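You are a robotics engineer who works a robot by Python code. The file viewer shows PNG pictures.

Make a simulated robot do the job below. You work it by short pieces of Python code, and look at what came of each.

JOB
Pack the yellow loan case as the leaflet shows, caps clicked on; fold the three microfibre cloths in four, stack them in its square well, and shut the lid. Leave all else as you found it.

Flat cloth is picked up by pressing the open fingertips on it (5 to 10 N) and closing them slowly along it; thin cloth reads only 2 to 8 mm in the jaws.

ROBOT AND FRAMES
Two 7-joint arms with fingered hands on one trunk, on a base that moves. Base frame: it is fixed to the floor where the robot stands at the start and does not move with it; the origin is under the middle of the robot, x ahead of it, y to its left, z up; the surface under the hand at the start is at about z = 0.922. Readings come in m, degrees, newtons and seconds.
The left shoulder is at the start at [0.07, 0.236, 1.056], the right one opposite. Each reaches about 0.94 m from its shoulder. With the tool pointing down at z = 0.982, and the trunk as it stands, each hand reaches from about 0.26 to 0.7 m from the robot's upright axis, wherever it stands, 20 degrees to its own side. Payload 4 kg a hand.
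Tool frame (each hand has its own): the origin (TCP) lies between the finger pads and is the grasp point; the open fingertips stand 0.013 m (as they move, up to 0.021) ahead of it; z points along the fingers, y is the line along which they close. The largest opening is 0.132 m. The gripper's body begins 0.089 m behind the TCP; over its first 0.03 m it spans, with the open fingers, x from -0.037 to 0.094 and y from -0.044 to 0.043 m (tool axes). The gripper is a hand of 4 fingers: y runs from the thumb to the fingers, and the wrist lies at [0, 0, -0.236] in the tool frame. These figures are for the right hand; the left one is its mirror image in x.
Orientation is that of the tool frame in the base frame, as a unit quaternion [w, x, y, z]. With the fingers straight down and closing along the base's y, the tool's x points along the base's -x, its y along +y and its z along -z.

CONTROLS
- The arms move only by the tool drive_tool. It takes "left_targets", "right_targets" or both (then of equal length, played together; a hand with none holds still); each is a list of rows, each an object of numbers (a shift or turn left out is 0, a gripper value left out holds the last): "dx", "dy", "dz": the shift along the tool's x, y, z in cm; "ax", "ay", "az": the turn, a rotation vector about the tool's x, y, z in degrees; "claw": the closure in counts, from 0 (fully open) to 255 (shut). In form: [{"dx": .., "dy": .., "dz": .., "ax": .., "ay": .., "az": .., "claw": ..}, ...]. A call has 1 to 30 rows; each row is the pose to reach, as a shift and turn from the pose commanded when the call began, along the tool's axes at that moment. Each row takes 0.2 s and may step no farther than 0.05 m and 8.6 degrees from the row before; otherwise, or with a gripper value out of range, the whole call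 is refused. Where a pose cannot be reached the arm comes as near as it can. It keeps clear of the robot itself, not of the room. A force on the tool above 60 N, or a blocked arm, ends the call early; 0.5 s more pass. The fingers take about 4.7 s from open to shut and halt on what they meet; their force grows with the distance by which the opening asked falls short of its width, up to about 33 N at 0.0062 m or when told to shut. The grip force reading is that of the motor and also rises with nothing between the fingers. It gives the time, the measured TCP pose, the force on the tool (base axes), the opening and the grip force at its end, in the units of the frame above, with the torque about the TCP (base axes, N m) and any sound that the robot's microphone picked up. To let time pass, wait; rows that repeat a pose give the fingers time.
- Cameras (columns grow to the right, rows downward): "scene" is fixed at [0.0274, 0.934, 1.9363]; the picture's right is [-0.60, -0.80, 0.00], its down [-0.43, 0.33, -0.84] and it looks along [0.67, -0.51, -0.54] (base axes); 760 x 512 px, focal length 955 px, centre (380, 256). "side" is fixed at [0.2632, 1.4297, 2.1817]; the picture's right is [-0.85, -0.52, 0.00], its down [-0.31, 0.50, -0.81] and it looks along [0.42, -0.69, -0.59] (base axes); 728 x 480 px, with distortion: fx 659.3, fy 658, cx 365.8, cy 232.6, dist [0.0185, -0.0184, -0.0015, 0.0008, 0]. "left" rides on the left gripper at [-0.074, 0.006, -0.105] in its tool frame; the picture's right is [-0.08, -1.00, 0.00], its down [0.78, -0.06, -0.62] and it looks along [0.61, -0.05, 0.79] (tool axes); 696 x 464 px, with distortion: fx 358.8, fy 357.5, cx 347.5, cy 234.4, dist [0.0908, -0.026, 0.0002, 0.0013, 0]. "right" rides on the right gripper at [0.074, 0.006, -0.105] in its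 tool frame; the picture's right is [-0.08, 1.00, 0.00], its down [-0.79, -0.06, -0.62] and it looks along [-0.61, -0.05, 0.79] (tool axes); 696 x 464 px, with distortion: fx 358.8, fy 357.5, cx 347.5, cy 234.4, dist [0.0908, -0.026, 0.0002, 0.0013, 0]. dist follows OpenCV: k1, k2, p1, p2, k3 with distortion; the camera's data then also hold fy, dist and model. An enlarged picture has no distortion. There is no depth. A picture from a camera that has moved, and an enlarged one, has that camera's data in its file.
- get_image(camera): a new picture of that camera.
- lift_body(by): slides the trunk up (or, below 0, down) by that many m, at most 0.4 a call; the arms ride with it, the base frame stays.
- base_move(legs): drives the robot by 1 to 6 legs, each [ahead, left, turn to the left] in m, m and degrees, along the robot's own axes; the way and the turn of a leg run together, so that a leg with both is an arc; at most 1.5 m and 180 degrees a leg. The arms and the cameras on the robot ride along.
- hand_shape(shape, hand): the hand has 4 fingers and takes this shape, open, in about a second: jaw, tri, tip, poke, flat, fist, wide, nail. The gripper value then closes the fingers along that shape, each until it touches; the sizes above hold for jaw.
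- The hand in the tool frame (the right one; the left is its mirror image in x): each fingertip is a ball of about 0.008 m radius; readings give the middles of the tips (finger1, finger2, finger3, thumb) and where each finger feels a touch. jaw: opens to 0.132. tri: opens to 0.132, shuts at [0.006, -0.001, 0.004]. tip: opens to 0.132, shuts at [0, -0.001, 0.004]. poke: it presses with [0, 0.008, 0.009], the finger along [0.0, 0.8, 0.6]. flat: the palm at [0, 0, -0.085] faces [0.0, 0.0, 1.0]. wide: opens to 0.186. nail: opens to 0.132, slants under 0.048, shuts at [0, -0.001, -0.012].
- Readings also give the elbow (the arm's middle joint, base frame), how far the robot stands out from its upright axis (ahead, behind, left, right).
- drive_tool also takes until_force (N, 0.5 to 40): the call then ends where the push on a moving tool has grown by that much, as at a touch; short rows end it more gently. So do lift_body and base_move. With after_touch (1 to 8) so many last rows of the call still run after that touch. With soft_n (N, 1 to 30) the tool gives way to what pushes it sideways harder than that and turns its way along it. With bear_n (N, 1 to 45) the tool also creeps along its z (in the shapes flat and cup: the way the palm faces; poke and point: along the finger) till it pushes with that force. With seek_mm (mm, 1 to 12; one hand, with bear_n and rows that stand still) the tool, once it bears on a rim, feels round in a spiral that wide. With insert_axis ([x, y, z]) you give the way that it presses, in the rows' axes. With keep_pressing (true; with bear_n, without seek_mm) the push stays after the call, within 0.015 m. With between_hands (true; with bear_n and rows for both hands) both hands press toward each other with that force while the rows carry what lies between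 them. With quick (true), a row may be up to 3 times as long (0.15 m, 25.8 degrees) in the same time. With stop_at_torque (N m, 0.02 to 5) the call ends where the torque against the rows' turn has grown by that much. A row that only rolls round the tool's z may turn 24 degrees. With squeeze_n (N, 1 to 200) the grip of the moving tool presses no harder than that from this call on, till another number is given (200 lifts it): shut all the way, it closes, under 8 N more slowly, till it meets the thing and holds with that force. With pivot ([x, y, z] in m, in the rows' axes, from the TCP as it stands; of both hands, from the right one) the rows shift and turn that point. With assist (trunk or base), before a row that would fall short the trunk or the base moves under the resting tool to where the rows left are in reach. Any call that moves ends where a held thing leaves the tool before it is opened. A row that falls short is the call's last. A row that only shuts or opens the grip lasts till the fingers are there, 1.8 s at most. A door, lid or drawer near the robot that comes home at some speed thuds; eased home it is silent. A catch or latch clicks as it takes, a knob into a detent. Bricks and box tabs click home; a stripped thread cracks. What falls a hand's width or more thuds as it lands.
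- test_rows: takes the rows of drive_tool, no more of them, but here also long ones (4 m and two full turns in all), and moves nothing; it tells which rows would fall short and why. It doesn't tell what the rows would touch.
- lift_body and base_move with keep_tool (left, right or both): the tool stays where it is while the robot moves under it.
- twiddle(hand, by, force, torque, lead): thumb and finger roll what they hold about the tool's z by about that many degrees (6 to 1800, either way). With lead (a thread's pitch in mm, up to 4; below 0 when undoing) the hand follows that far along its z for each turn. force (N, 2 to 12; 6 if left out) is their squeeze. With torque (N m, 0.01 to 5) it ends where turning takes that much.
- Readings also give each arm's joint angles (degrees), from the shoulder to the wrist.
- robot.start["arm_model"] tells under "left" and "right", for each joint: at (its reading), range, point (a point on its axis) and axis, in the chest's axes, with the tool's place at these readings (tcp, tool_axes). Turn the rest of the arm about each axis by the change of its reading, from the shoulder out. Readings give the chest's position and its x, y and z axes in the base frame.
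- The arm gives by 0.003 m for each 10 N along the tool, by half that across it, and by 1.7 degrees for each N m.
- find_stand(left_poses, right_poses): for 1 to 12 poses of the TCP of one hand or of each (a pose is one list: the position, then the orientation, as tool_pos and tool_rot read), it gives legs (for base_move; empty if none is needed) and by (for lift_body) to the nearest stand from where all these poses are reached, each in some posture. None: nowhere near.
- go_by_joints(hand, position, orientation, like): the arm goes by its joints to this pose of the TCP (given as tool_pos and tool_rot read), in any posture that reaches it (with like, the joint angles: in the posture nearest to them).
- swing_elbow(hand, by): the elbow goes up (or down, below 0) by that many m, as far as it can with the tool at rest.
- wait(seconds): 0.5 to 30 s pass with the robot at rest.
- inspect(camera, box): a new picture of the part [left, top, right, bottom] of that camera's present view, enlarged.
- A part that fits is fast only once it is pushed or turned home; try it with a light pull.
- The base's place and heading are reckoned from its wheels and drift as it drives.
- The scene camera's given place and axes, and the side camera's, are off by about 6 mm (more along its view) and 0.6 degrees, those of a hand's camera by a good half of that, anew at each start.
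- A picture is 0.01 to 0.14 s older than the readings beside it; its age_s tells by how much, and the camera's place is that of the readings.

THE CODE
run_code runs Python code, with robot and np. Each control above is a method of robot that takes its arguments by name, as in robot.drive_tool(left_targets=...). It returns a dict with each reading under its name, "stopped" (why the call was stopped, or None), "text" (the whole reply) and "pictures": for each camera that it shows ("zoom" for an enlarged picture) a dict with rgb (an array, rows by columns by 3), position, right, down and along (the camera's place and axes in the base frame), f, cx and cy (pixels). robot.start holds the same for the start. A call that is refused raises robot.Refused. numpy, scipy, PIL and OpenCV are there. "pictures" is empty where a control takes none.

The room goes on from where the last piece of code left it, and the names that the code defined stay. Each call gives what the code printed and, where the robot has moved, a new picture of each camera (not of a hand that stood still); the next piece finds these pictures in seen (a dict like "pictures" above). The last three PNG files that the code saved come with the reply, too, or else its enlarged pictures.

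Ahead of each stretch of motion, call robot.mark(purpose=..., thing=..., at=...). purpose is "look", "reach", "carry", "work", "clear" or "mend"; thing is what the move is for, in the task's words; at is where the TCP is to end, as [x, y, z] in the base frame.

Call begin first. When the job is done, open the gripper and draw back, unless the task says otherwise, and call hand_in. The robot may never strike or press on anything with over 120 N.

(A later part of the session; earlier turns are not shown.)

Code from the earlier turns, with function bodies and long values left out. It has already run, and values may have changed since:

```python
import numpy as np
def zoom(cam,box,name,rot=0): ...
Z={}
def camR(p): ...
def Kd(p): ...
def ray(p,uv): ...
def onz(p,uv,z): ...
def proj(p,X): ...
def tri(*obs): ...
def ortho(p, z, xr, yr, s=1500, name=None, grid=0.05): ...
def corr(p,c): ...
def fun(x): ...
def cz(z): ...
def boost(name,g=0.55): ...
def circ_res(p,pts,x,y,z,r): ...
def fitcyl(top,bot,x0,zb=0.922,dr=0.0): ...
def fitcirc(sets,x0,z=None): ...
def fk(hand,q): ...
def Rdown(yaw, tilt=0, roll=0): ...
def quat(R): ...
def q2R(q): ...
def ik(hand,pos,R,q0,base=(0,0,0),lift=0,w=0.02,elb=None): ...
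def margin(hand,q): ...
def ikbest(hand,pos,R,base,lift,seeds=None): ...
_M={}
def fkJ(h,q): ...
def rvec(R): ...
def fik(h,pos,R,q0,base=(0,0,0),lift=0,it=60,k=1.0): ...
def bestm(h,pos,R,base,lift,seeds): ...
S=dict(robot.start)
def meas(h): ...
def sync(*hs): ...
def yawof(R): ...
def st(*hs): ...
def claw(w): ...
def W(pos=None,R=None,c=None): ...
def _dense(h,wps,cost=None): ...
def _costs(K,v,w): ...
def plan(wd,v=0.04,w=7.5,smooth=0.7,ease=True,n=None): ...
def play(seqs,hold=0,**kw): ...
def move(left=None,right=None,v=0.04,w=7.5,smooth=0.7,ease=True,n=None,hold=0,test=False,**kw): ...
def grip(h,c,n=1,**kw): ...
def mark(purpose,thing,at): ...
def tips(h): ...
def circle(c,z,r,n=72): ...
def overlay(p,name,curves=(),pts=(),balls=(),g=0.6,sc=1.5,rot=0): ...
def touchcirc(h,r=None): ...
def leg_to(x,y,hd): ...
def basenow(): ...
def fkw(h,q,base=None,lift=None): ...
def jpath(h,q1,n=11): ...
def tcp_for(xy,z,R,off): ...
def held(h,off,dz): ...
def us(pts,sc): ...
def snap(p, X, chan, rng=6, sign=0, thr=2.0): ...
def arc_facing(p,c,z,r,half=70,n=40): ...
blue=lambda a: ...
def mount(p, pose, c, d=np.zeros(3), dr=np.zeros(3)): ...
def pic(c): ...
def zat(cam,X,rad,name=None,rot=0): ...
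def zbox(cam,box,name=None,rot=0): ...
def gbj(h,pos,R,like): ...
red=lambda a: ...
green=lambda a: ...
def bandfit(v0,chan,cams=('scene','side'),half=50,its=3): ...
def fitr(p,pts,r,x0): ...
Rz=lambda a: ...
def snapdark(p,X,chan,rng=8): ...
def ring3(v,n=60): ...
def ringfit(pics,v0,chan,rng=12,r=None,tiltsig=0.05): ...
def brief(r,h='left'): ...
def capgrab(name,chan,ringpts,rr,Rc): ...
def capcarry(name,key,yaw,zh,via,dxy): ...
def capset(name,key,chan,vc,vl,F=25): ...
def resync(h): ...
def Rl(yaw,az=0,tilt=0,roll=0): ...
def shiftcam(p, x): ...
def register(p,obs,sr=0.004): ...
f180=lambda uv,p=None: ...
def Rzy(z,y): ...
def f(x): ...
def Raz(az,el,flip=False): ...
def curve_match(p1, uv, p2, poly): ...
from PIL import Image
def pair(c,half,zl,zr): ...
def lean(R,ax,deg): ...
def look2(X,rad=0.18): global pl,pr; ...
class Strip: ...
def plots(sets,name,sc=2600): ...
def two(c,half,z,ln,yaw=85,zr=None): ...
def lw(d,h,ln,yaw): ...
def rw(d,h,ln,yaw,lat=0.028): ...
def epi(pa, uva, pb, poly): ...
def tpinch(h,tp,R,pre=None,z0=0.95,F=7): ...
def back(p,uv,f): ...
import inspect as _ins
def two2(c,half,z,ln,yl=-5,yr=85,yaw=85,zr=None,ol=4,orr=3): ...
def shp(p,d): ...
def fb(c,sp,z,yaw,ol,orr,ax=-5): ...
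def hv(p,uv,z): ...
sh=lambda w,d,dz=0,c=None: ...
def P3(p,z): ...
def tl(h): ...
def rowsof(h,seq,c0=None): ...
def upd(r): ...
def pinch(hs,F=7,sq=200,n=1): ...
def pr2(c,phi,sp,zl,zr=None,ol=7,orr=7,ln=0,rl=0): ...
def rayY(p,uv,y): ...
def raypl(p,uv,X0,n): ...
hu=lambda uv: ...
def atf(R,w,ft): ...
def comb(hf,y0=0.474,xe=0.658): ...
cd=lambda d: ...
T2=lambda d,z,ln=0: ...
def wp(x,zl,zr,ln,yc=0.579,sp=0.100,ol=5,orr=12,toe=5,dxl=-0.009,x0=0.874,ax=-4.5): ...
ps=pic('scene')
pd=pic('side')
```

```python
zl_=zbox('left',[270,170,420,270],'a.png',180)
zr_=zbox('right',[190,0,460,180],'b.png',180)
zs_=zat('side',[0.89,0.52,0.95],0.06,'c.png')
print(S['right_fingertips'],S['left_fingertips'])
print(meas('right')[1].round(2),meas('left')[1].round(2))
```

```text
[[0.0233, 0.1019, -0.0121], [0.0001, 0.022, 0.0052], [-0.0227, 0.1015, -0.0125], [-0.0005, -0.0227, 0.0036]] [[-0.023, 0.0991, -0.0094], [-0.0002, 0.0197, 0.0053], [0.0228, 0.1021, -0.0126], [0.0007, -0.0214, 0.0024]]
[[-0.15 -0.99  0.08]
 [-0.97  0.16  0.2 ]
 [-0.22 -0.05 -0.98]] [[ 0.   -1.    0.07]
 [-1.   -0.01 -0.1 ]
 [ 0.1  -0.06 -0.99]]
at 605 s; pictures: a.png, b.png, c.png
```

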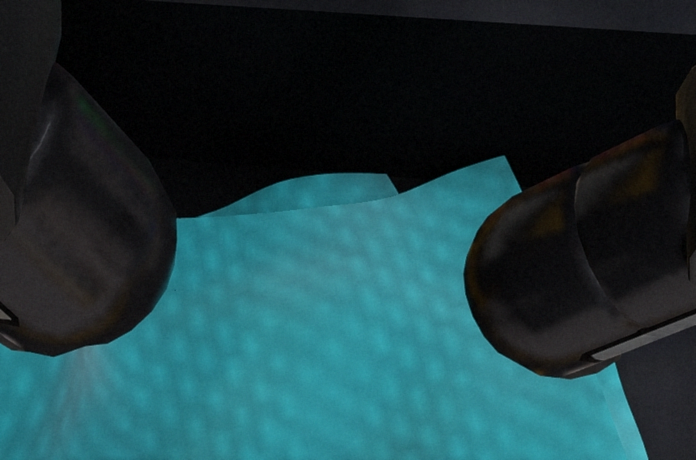

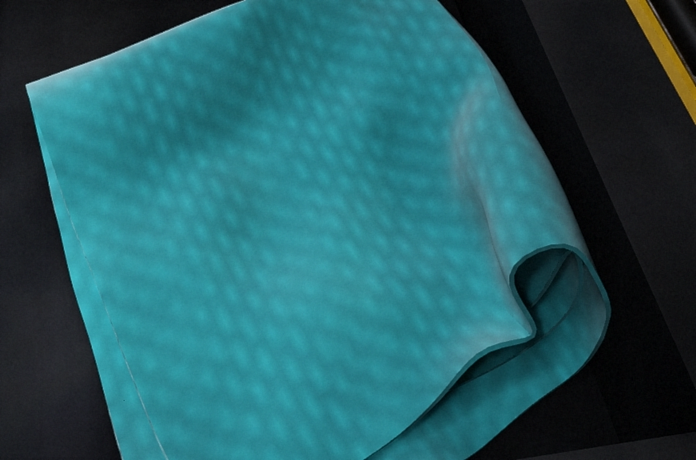

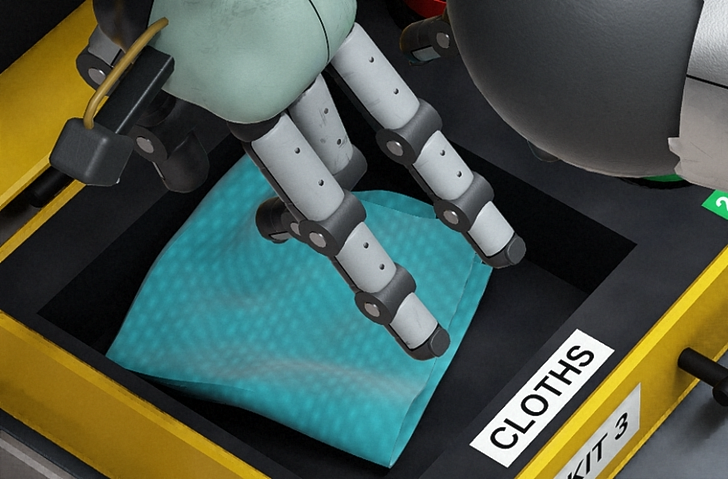

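```python
mark('reach','purple microfibre cloth',[0.50,0.17,1.12])
lg=leg_to(0.0408,0.4154,-5.9);print(lg)
r=upd(robot.base_move(legs=[lg]));sync();print(r['stopped'],S['robot x, y, heading'],S['chest position'])
tl('left');tl('right');print(S['left_joint angles'],S['right_joint angles'],S['left_elbow'],S['right_elbow'])
zs=zat('side',[0.48,0.19,0.93],0.10,'a.png')
zc=zat('scene',[0.48,0.19,0.93],0.10,'b.png')
```

```text
[-0.1623, -0.0852, -8.9]
None [0.0417, 0.417, -6.3] [0.0455, 0.4185, 1.4629]
left [0.7256, 0.4433, 1.0894] F [0.3, 0.3, 0.8] T [-0.07, 0.04, 0.01] w 0.0251 touch None [-0.0002, 0.0197, 0.0053] [0.0007, -0.0214, 0.0024]
right [0.708, 0.3344, 1.0892] F [-0.1, 0.4, -0.3] T [-0.05, 0.0, 0.03] w 0.0274 touch None [0.0001, 0.022, 0.0052] [-0.0005, -0.0227, 0.0036]
[93.1, 11.0, -112.0, 55.8, -67.0, 15.3, -44.7] [95.3, 5.9, -117.5, 59.6, -55.2, 19.2, -17.8] [0.484, 0.6459, 1.4701] [0.4301, 0.132, 1.4811]
Traceback (most recent call last):
  File "code262", line 6, in <module>
    zc=zat('scene',[0.48,0.19,0.93],0.10,'b.png')
  File "code34", line 9, in zat
    return zbox(cam,box,name,rot)
  File "code34", line 11, in zbox
    z=robot.inspect(camera=cam,box=[int(round(b)) for b in box])['pictures']['zoom']
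      ~~~~~~~~~~~~~^^^^^^^^^^^^^^^^^^^^^^^^^^^^^^^^^^^^^^^^^^^^^
Refused: 513 is not a number from 0 to 512
at 607 s; pictures: scene, right, left, side, a.png
```

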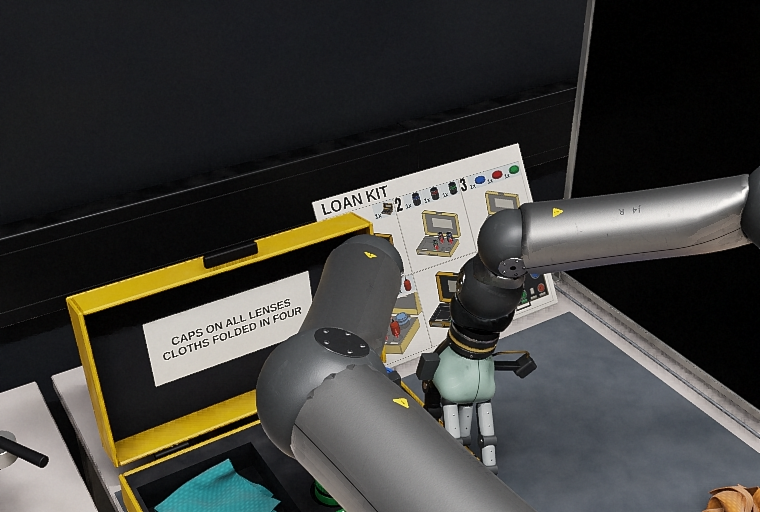

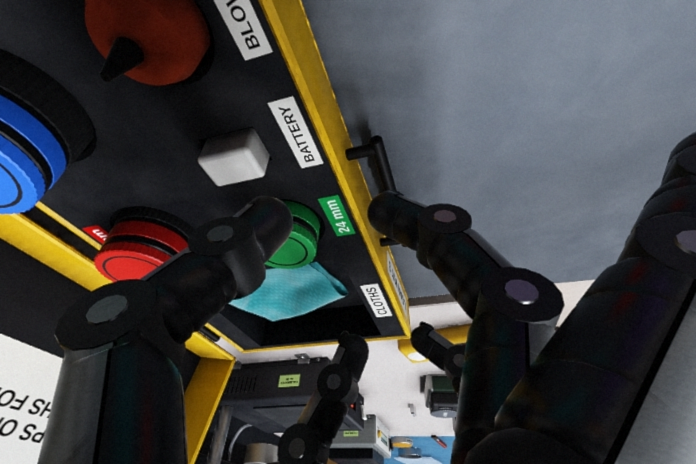

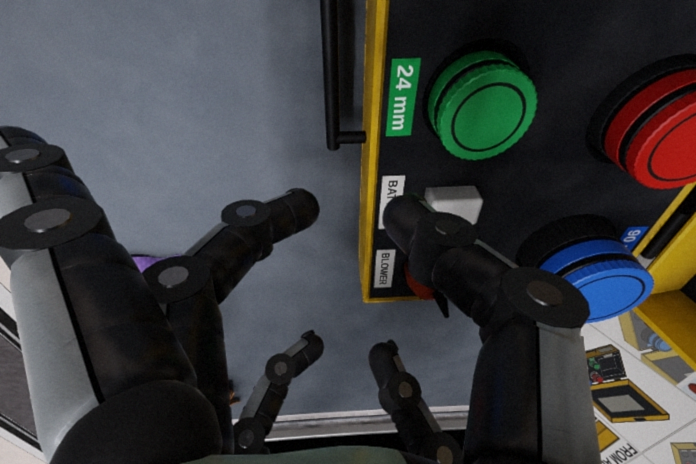

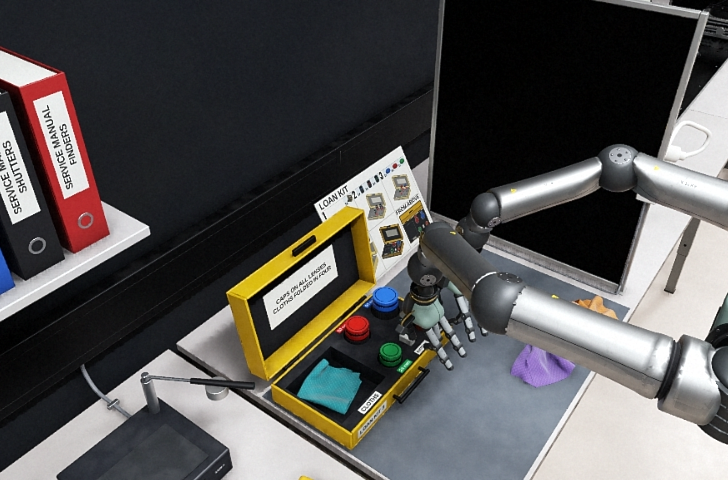

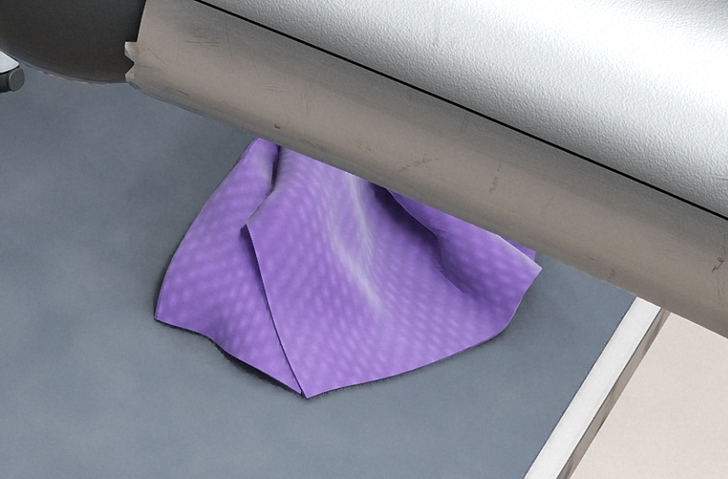

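```python
mark('reach','purple microfibre cloth',[0.50,0.15,1.06])
L=[W([0.62,0.47,1.11],Rl(86,-94,8)),W([0.51,0.50,1.11],Rl(86,-94,20),claw(0.03))]
Rr=[W([0.61,0.25,1.10],Rl(80,80,8)),W([0.50,0.13,1.06],Rl(80,80,5),claw(0.05))]
t=move(left=L,right=Rr,v=0.035,test=True)
if 'every row' in t['text']:
    r=move(left=L,right=Rr,v=0.035)
    look2([0.48,0.19,0.93],0.10)
    tl('left');tl('right')
```

```text
10 rows: every row is in reach
left fingertips at the last pose, as now bent (base frame): [[0.414, 0.533, 1.112], [0.491, 0.501, 1.107], [0.408, 0.491, 1.131], [0.532, 0.498, 1.109]]
right fingertips at the last pose, as now bent (base frame): [[0.397, 0.125, 1.072], [0.48, 0.135, 1.057], [0.405, 0.17, 1.076], [0.524, 0.127, 1.058]]
left [0.5107, 0.5009, 1.1119] F [0.0, 0.4, 0.8] T [-0.04, -0.01, 0.02] w 0.0298 touch None [0.0004, 0.0235, 0.0049] [0.0003, -0.024, 0.0034]
right [0.5009, 0.1306, 1.062] F [0.2, 0.4, -0.3] T [-0.06, 0.04, 0.03] w 0.0483 touch None [-0.0002, 0.0315, 0.0049] [-0.0007, -0.0337, 0.0039]
at 609 s; pictures: scene, right, left, side, s2.png, l.png, r.png
```

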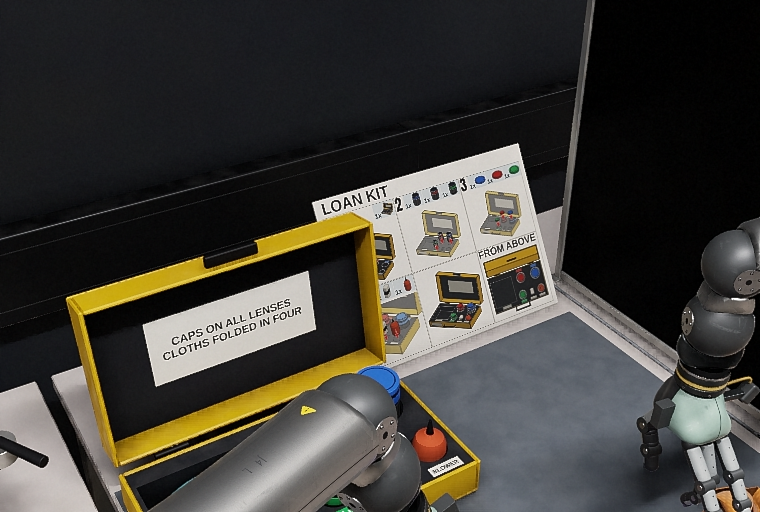

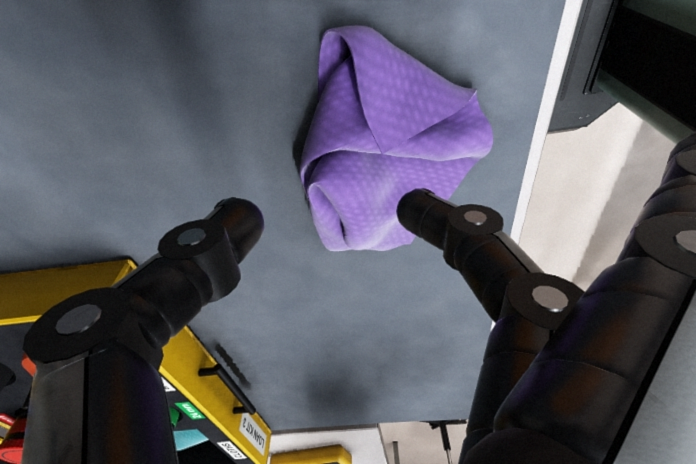

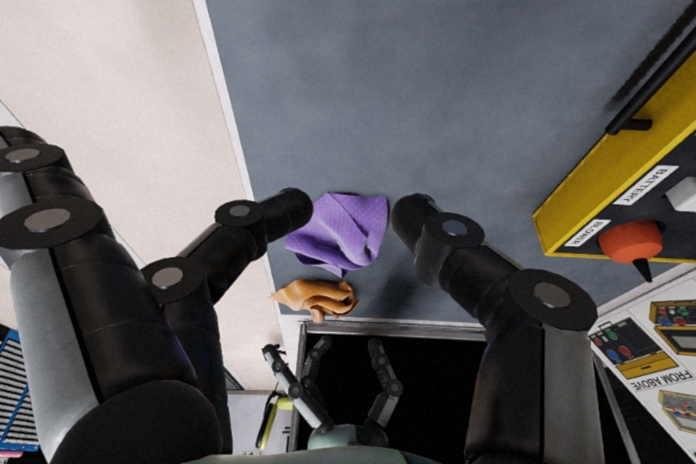

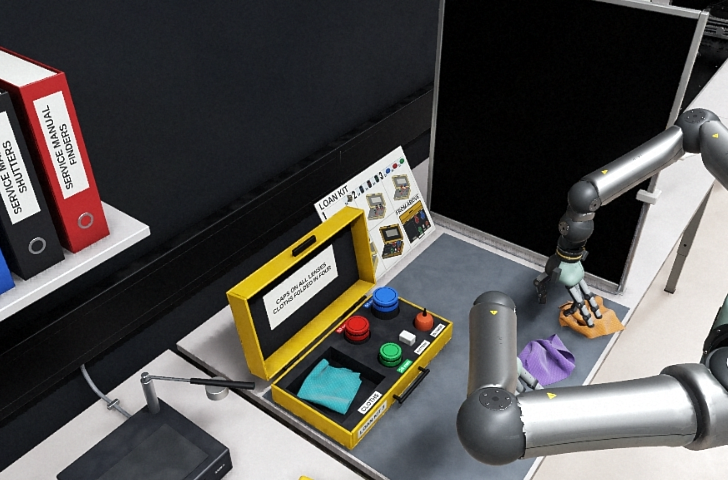

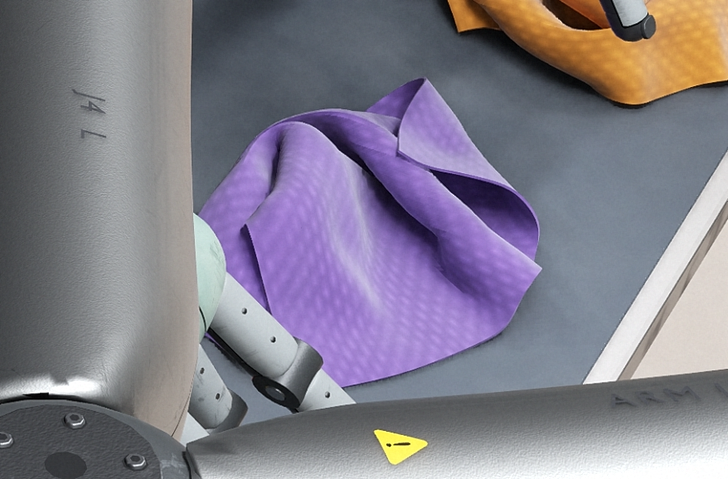

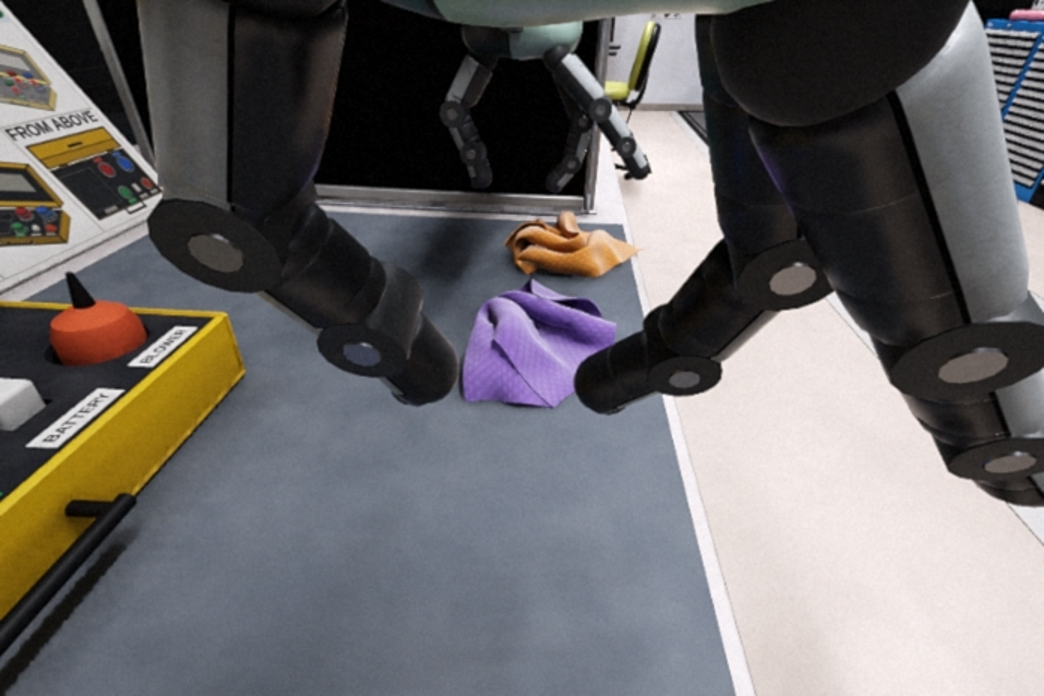

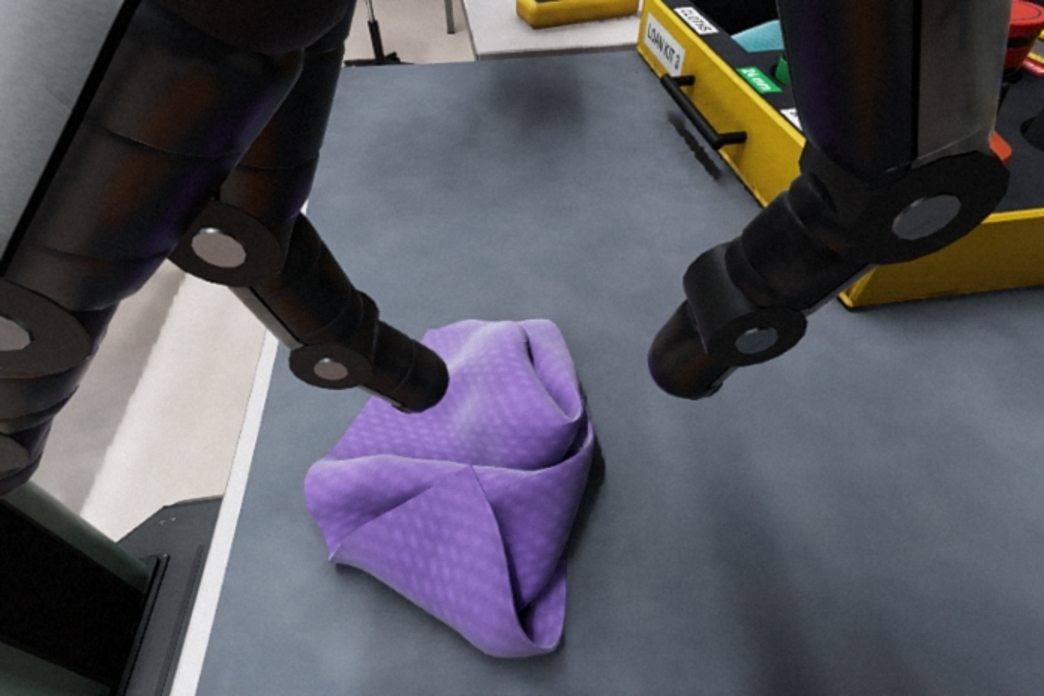

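```python
zr=zat('right',[0.48,0.17,0.945],0.075,'a.png',180)
zl=zat('left',[0.48,0.18,0.945],0.06,'b.png',180)
zs=zat('side',[0.47,0.17,0.945],0.06,'c.png')
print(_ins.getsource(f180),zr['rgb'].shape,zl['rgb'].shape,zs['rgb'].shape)
```

```text
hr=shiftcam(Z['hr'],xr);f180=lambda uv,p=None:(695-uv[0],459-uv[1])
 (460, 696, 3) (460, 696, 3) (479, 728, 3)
at 609 s; pictures: a.png, b.png, c.png
```

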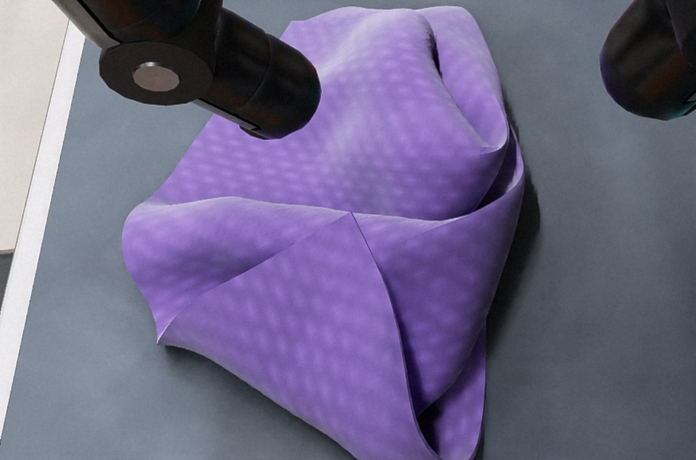

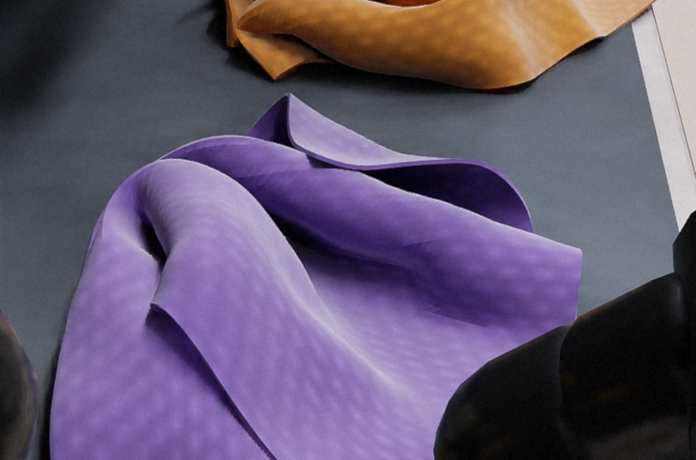

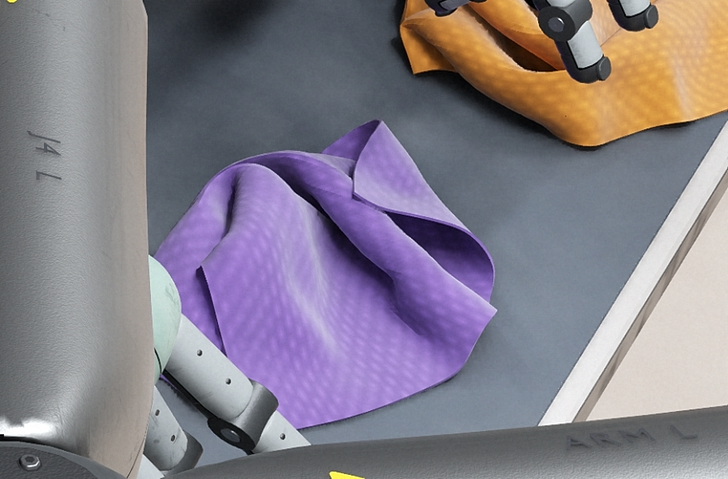

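```python
A_,res=tri((zr,f180((352,212))),(zl,f180((308,153))));print('corner rl',A_,res)
A2,res=tri((zr,f180((352,212))),(zs,(354,196)));print('corner rs',A2,res)
A3,res=tri((zl,f180((308,153))),(zs,(354,196)));print('corner ls',A3,res)
zr2=zat('right',A_+[0,-0.02,0],0.035,'a.png',180)
zl2=zat('left',A_+[0,-0.02,0],0.03,'b.png',180)
zs2=zat('side',A_+[0,-0.02,0],0.03,'c.png')
```

```text
corner rl [0.487 0.167 0.96 ] [0.004 0.004]
corner rs [0.481 0.166 0.962] [0.002 0.002]
corner ls [0.486 0.149 0.949] [0.005 0.005]
at 609 s; pictures: a.png, b.png, c.png
```

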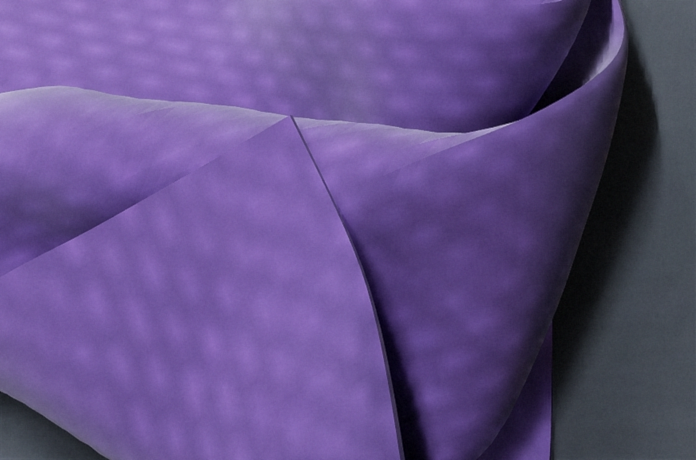

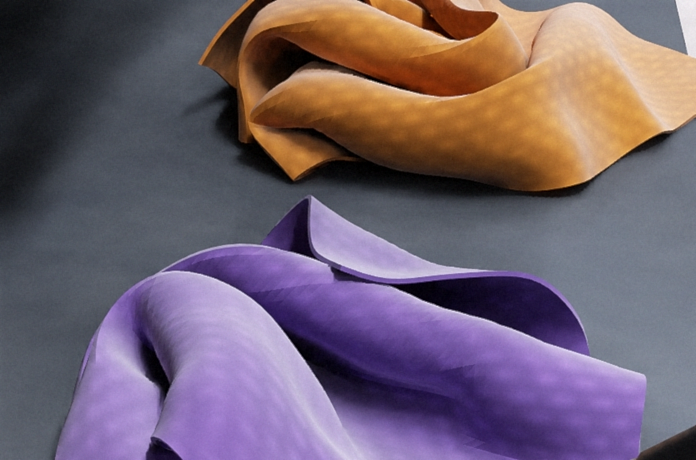

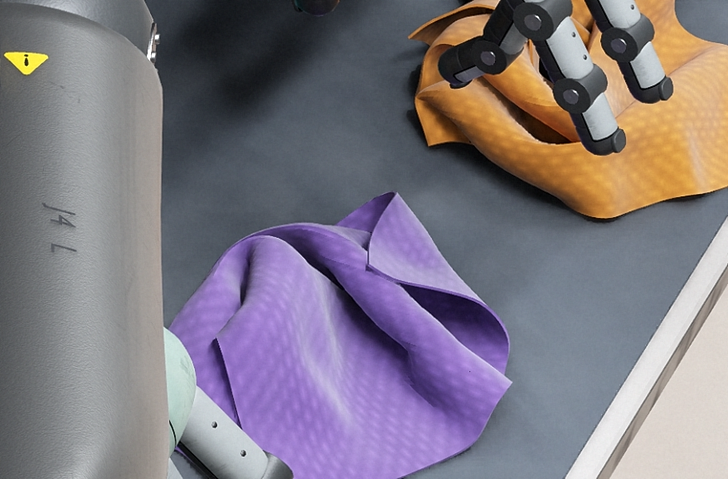

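```python
zr3=zat('right',[0.49,0.135,0.95],0.055,'a.png',180)
print(Z.keys())
for z in (0.95,0.96,0.97):
    print(z,[onz(zr2,f180(q),z)[:2].round(3).tolist() for q in [(292,117),(342,220),(365,275),(385,350),(402,455)]])
# apex rays
for z in (0.95,0.96,0.97,0.98):
    print('apex',z,onz(zl2,f180((310,197)),z),onz(zs2,(396,192),z), (np.array([695,459])-proj(zr3,onz(zs2,(396,192),z))).round(),(np.array([695,459])-proj(zr3,onz(zl2,f180((310,197)),z))).round())
```

```text
dict_keys(['a', 'b', 'c', 'or', 'pu', 'te', 'l1', 's1', 'sA', 'sB', 'sC', 'sD', 'sE', 'sF', 'sG', 'sH', 'sI', 'sJ', 'sK', 'sL', 'l2', 's2', 'lf', 'cl', 'cl2', 'scene', 'side', 'e1', 'hl', 'hr', 'hr2', 'r1', 'r2', 'r3', 's3', 'c0', 's'])
0.95 [[0.484, 0.174], [0.488, 0.155], [0.489, 0.145], [0.49, 0.134], [0.489, 0.119]]
0.96 [[0.483, 0.168], [0.487, 0.149], [0.489, 0.141], [0.489, 0.13], [0.488, 0.116]]
0.97 [[0.483, 0.162], [0.487, 0.144], [0.488, 0.136], [0.488, 0.125], [0.487, 0.112]]
apex 0.95 [0.494 0.109 0.95 ] [0.486 0.102 0.95 ] [364. 399.] [397. 354.]
apex 0.96 [0.495 0.13  0.96 ] [0.484 0.113 0.96 ] [342. 328.] [375. 231.]
apex 0.97 [0.496 0.151 0.97 ] [0.482 0.124 0.97 ] [319. 257.] [355. 117.]
apex 0.98 [0.497 0.173 0.98 ] [0.481 0.134 0.98 ] [297. 185.] [335.  10.]
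at 609 s; pictures: a.png
```

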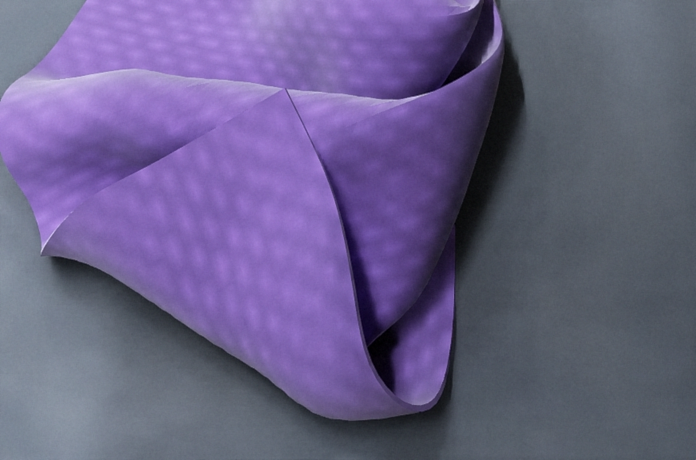

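```python
Rp=Rl(88,178,38)
th=np.array([0,-0.024,0.0035])
TT=lambda X: np.array(X)-Rp@th
print(Rp.round(2),TT([0.479,0.142,0.956]))
mark('reach','corner of the purple cloth',TT([0.479,0.142,0.956]))
Rr=[W(TT([0.520,0.118,0.985]),Rl(86,175,32),claw(0.03)),W(TT([0.510,0.120,0.946]),Rp,claw(0.03))]
t=move(right=Rr,v=0.02,test=True)
t2=move(right=Rr+[W(TT([0.479,0.142,0.956]),Rp)],v=0.02,test=True)
if 'every row' in t['text'] and 'every row' in t2['text']:
    r=move(right=Rr,v=0.02)
    tl('right');print(tips('right'),S['right_joint angles'],S['right_elbow'])
    zr=zat('right',[0.49,0.135,0.95],0.05,'a.png',180)
    zl=zat('left',[0.49,0.14,0.955],0.04,'b.png',180)
    zs=zat('side',[0.49,0.14,0.955],0.04,'c.png')
```

```text
[[-0.03 -0.79 -0.62]
 [-1.    0.03  0.02]
 [-0.    0.62 -0.79]] [0.462 0.143 0.974]
8 rows: right hand would fall short: row 8 (row 8: joint 3, 5 at its end (1 is at the shoulder); short by 0.006 m and 1.0 degrees; another posture of the arm reaches the last pose; with assist the robot looks for a place from which the rows are in reach)
right fingertips at the last pose, as now bent (base frame): [[0.421, 0.101, 1.038], [0.466, 0.122, 0.981], [0.422, 0.147, 1.038], [0.519, 0.12, 0.941]]
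10 rows: every row is in reach
right fingertips at the last pose, as now bent (base frame): [[0.39, 0.123, 1.048], [0.435, 0.144, 0.991], [0.391, 0.169, 1.048], [0.488, 0.142, 0.951]]
at 609 s; pictures: scene, side
```

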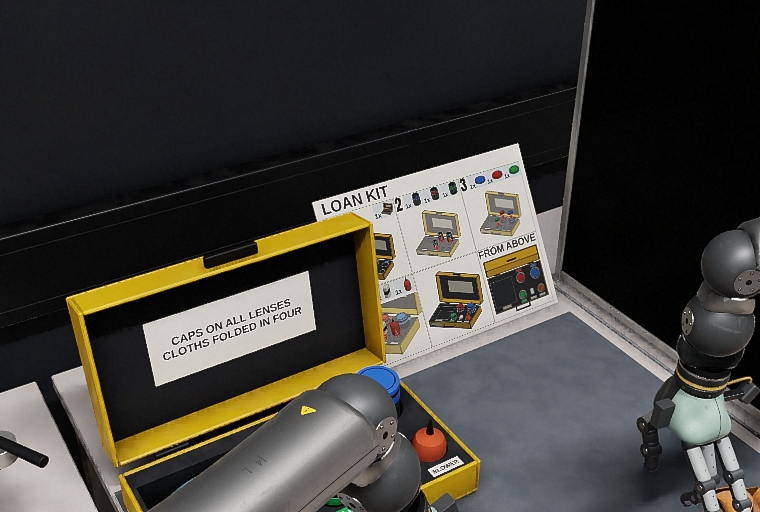

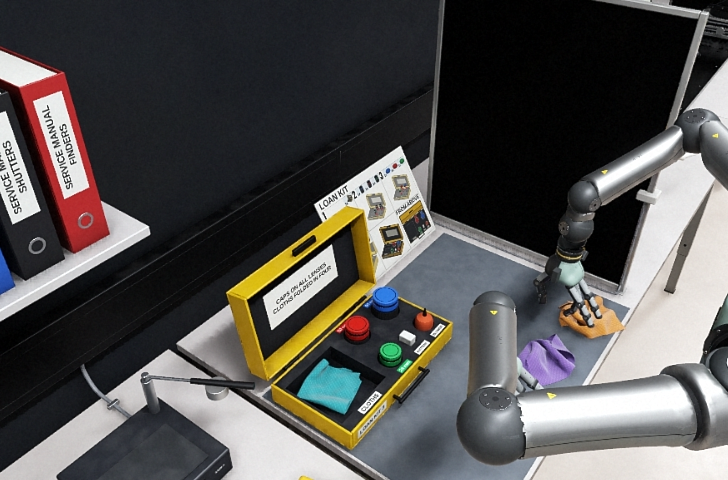

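```python
import io,contextlib
b_,l_=basenow();q0=S['right_joint angles'];print(q0, _M['right'][7])
for yaw,tl_ in [(88,38),(75,38),(62,38),(62,45),(50,42),(100,38)]:
    Rp=Rl(yaw,90+yaw,tl_);TT=lambda X: np.array(X)-Rp@th
    m=bestm('right',TT([0.510,0.115,0.946]),Rp,b_,l_,[q0])
    print(yaw,tl_,round(m[0],1),m[1].round())
    t=move(right=[W(TT([0.520,0.112,0.985]),Rp),W(TT([0.510,0.115,0.946]),Rp)],v=0.02,test=True)
```

```text
[103.3, 45.5, -125.4, 109.1, -58.0, 2.5, -25.3] [[ -66.  170.]
 [ -23.  147.]
 [-147.  147.]
 [   2.  144.]
 [ -84.   84.]
 [-115.  115.]
 [-172.  172.]]
88 38 -8.0 [  80.    2. -155.   40.  -72.   63.  -63.]
9 rows: right hand would fall short: row 7, 8, 9 (row 7: joint 3, 5 at its end (1 is at the shoulder); short by 0.009 m and 1.0 degrees; the last pose is in reach with the trunk moved by -0.05 m; with assist the robot looks for a place from which the rows are in reach)
right fingertips at the last pose, as now bent (base frame): [[0.421, 0.096, 1.038], [0.466, 0.117, 0.981], [0.422, 0.142, 1.038], [0.519, 0.115, 0.941]]
75 38 -1.2 [  80.    7. -148.   40.  -73.   63.  -55.]
9 rows: every row is in reach
right fingertips at the last pose, as now bent (base frame): [[0.419, 0.116, 1.038], [0.468, 0.127, 0.981], [0.431, 0.161, 1.038], [0.519, 0.113, 0.941]]
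62 38 8.1 [  80.   15. -139.   45.  -70.   59.  -42.]
10 rows: every row is in reach
right fingertips at the last pose, as now bent (base frame): [[0.421, 0.137, 1.038], [0.471, 0.137, 0.981], [0.443, 0.178, 1.038], [0.518, 0.112, 0.941]]
62 45 -12.1 [  80.    9. -159.   40.  -49.   81.  -29.]
10 rows: right hand would fall short: row 7, 8, 9, 10 (row 7: joint 3 at its end (1 is at the shoulder); short by 0.005 m and 4.0 degrees; another posture of the arm reaches the last pose; with assist the robot looks for a place from which the rows are in reach)
right fingertips at the last pose, as now bent (base frame): [[0.431, 0.132, 1.048], [0.475, 0.134, 0.987], [0.453, 0.172, 1.048], [0.517, 0.112, 0.941]]
50 42 8.3 [  79.   18. -139.   43.  -66.   66.  -32.]
11 rows: every row is in reach
right fingertips at the last pose, as now bent (base frame): [[0.433, 0.151, 1.044], [0.479, 0.143, 0.984], [0.462, 0.187, 1.044], [0.517, 0.111, 0.941]]
100 38 -9.1 [  80.   -1. -156.   40.  -76.   58.  -73.]
10 rows: right hand would fall short: row 8, 9, 10 (row 8: joint 3, 5 at its end (1 is at the shoulder); short by 0.009 m and 1.0 degrees; another posture of the arm reaches the last pose; with assist the robot looks for a place from which the rows are in reach)
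right fingertips at the last pose, as now bent (base frame): [[0.427, 0.077, 1.038], [0.467, 0.108, 0.981], [0.419, 0.123, 1.038], [0.519, 0.117, 0.941]]
at 609 s; pictures: scene, side
```

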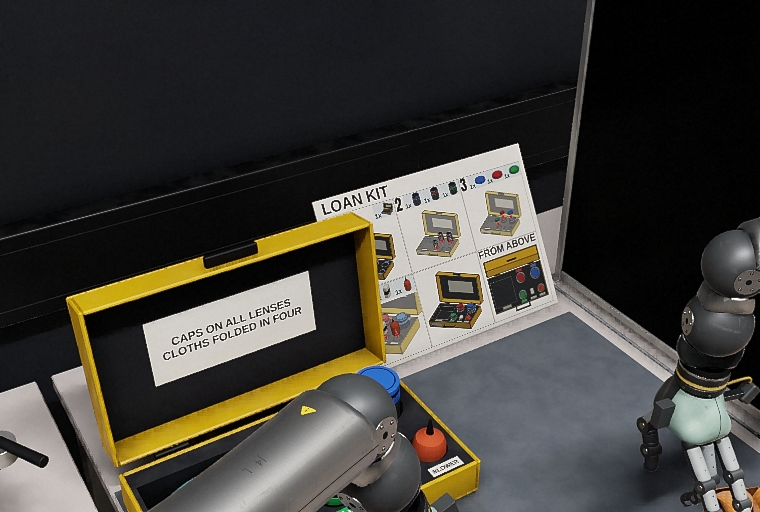

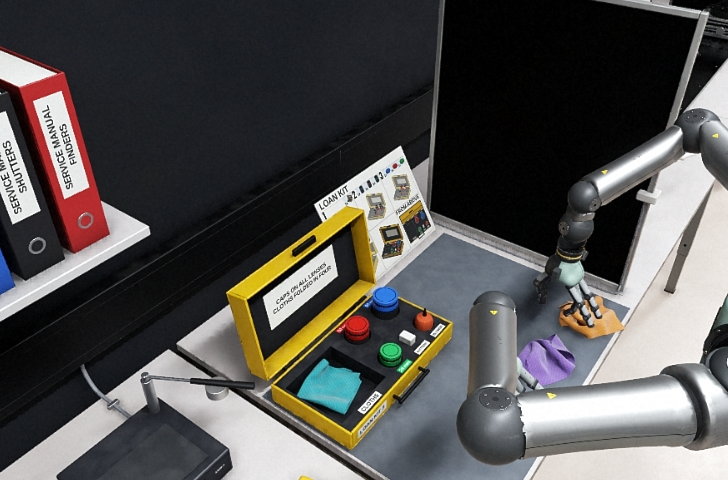

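```python
Rp=Rl(65,155,38);TT=lambda X: np.array(X)-Rp@th
mark('reach','corner of the purple cloth',TT([0.479,0.137,0.956]))
Rr=[W(TT([0.517,0.112,0.990]),Rl(68,158,31),claw(0.03)),W(TT([0.507,0.116,0.946]),Rp,claw(0.03))]
t=move(right=Rr,v=0.02,test=True)
if 'every row' in t['text']:
    r=move(right=Rr,v=0.02)
    tl('right');print(tips('right'),S['right_joint angles'],S['right_elbow'])
    zr=zat('right',[0.485,0.135,0.955],0.05,'a.png',180)
    zl=zat('left',[0.49,0.14,0.955],0.04,'b.png',180)
    zs=zat('side',[0.49,0.14,0.955],0.04,'c.png')
```

```text
9 rows: every row is in reach
right fingertips at the last pose, as now bent (base frame): [[0.417, 0.134, 1.038], [0.467, 0.135, 0.981], [0.437, 0.175, 1.038], [0.515, 0.113, 0.941]]
right [0.4936, 0.124, 0.9655] F [0.0, 0.9, -0.1] T [-0.1, 0.05, 0.17] w 0.0299 touch None [-0.0001, 0.0223, 0.005] [-0.0002, -0.025, 0.005]
[[0.418 0.134 1.038]
 [0.475 0.133 0.975]
 [0.437 0.175 1.038]
 [0.509 0.117 0.946]] [81.7, 14.7, -139.9, 47.0, -70.3, 57.6, -43.5] [0.409, 0.0739, 1.3901]
at 612 s; pictures: scene, right, side, a.png, b.png, c.png
```

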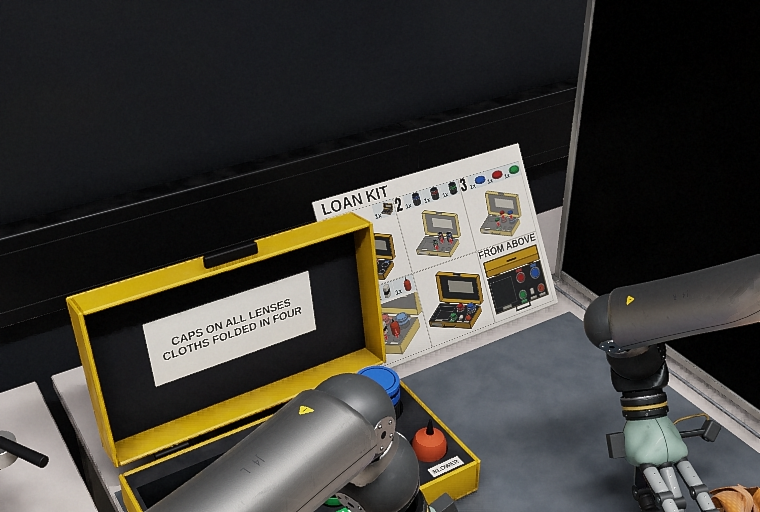

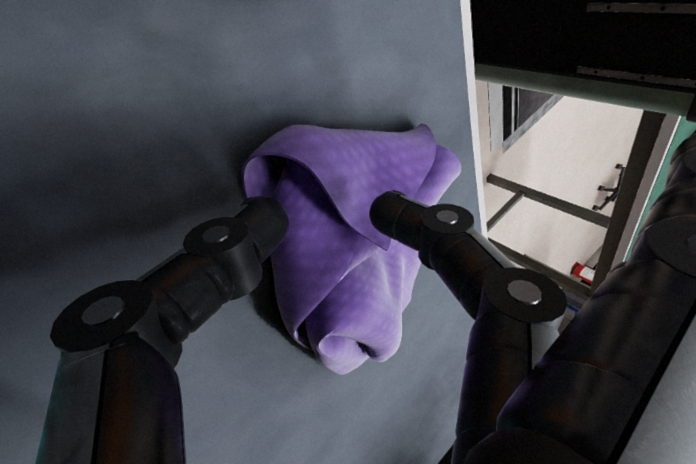

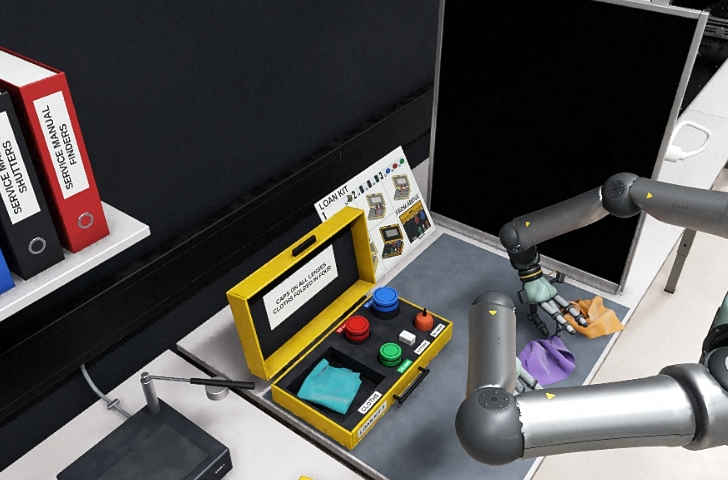

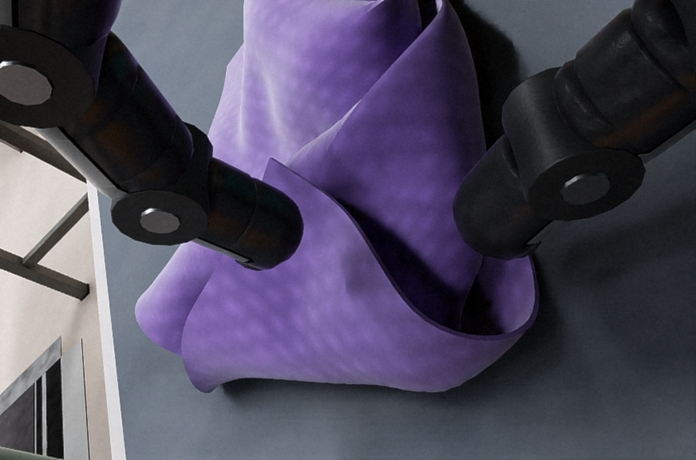

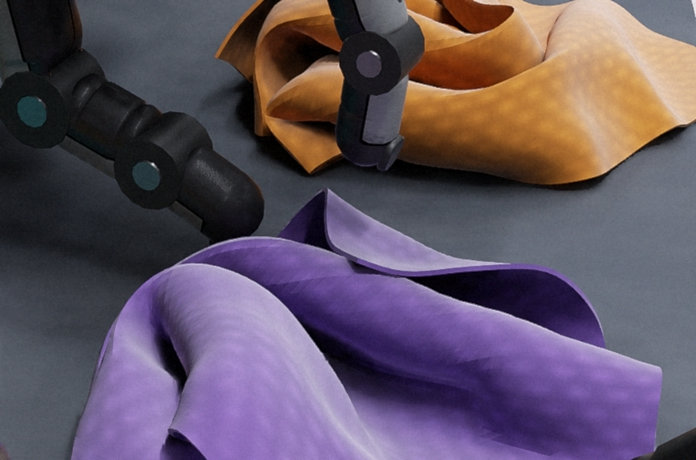

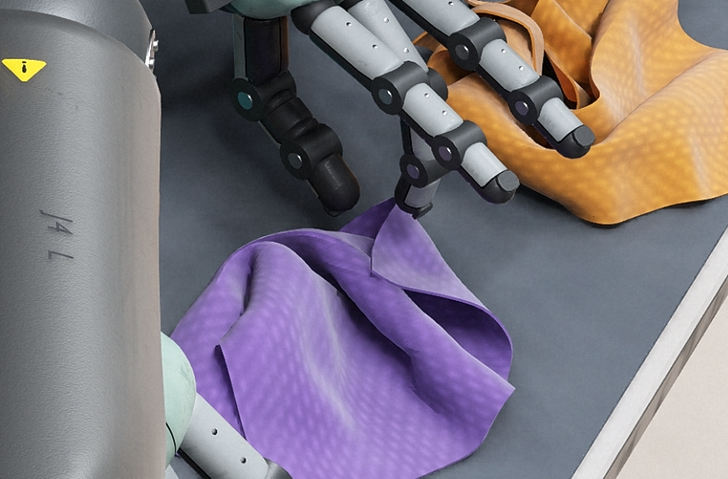

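```python
print(tri((zr,f180((271,158))),(zr3,f180((286,89)))))
poly=[(286,89),(305,128),(325,172),(342,230),(355,290),(366,345),(385,385),(410,405),(432,400),(447,372)]
for q in [(300,175),(345,208),(370,248),(392,282),(420,313),(460,335),(500,336),(535,310)]:
    print(q,epi(zr,q,zr3,poly))
print('ridge end',tri((zr,f180((462,318))),(zr3,f180((372,343)))))
print([(np.array([695,459])-proj(zr,t)).round() for t in tips('right')])
```

```text
(array([0.482, 0.166, 0.961]), array([0.001, 0.001]))
(300, 175) (array([0.487, 0.145, 0.967]), np.float64(4.5126130704159045e-05))
(345, 208) (array([0.488, 0.137, 0.958]), np.float64(8.44695724175276e-05))
(370, 248) (array([0.497, 0.091, 0.992]), np.float64(1.4108438294162866e-05))
(392, 282) (array([0.488, 0.111, 0.96 ]), np.float64(3.3501932493161765e-05))
(420, 313) (array([0.49 , 0.1  , 0.963]), np.float64(2.2306817404256745e-05))
(460, 335) (array([0.49 , 0.104, 0.945]), np.float64(0.002392985607418663))
(500, 336) (array([0.492, 0.11 , 0.925]), np.float64(0.0010454691656714365))
(535, 310) (array([0.495, 0.148, 0.857]), np.float64(4.287980212809246e-05))
ridge end (array([0.49 , 0.116, 0.931]), array([0.002, 0.002]))
[array([-298.,  327.]), array([253., 231.]), array([-172.,  106.]), array([491., 217.])]
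at 612 s; pictures: none, as the robot has not moved
```

```python
Rr=[W(TT([0.495,0.118,0.9435]),Rp),W(TT([0.480,0.122,0.9445]),Rp),W(TT([0.478,0.136,0.955]),Rp)]
r=move(right=Rr,v=0.008)
zr=zat('right',[0.475,0.14,0.962],0.045,'a.png',180)
zl=zat('left',[0.48,0.14,0.96],0.04,'b.png',180)
zs=zat('side',[0.48,0.14,0.96],0.04,'c.png')
tl('right');print(tips('right'))
```

```text
right [0.4639, 0.1435, 0.9748] F [0.2, 0.7, -0.5] T [-0.07, 0.12, 0.16] w 0.0299 touch None [-0.0001, 0.0223, 0.005] [-0.0002, -0.025, 0.005]
[[0.388 0.153 1.047]
 [0.445 0.152 0.985]
 [0.408 0.195 1.047]
 [0.479 0.137 0.956]]
at 614 s; pictures: scene, right, side, a.png, b.png, c.png
```

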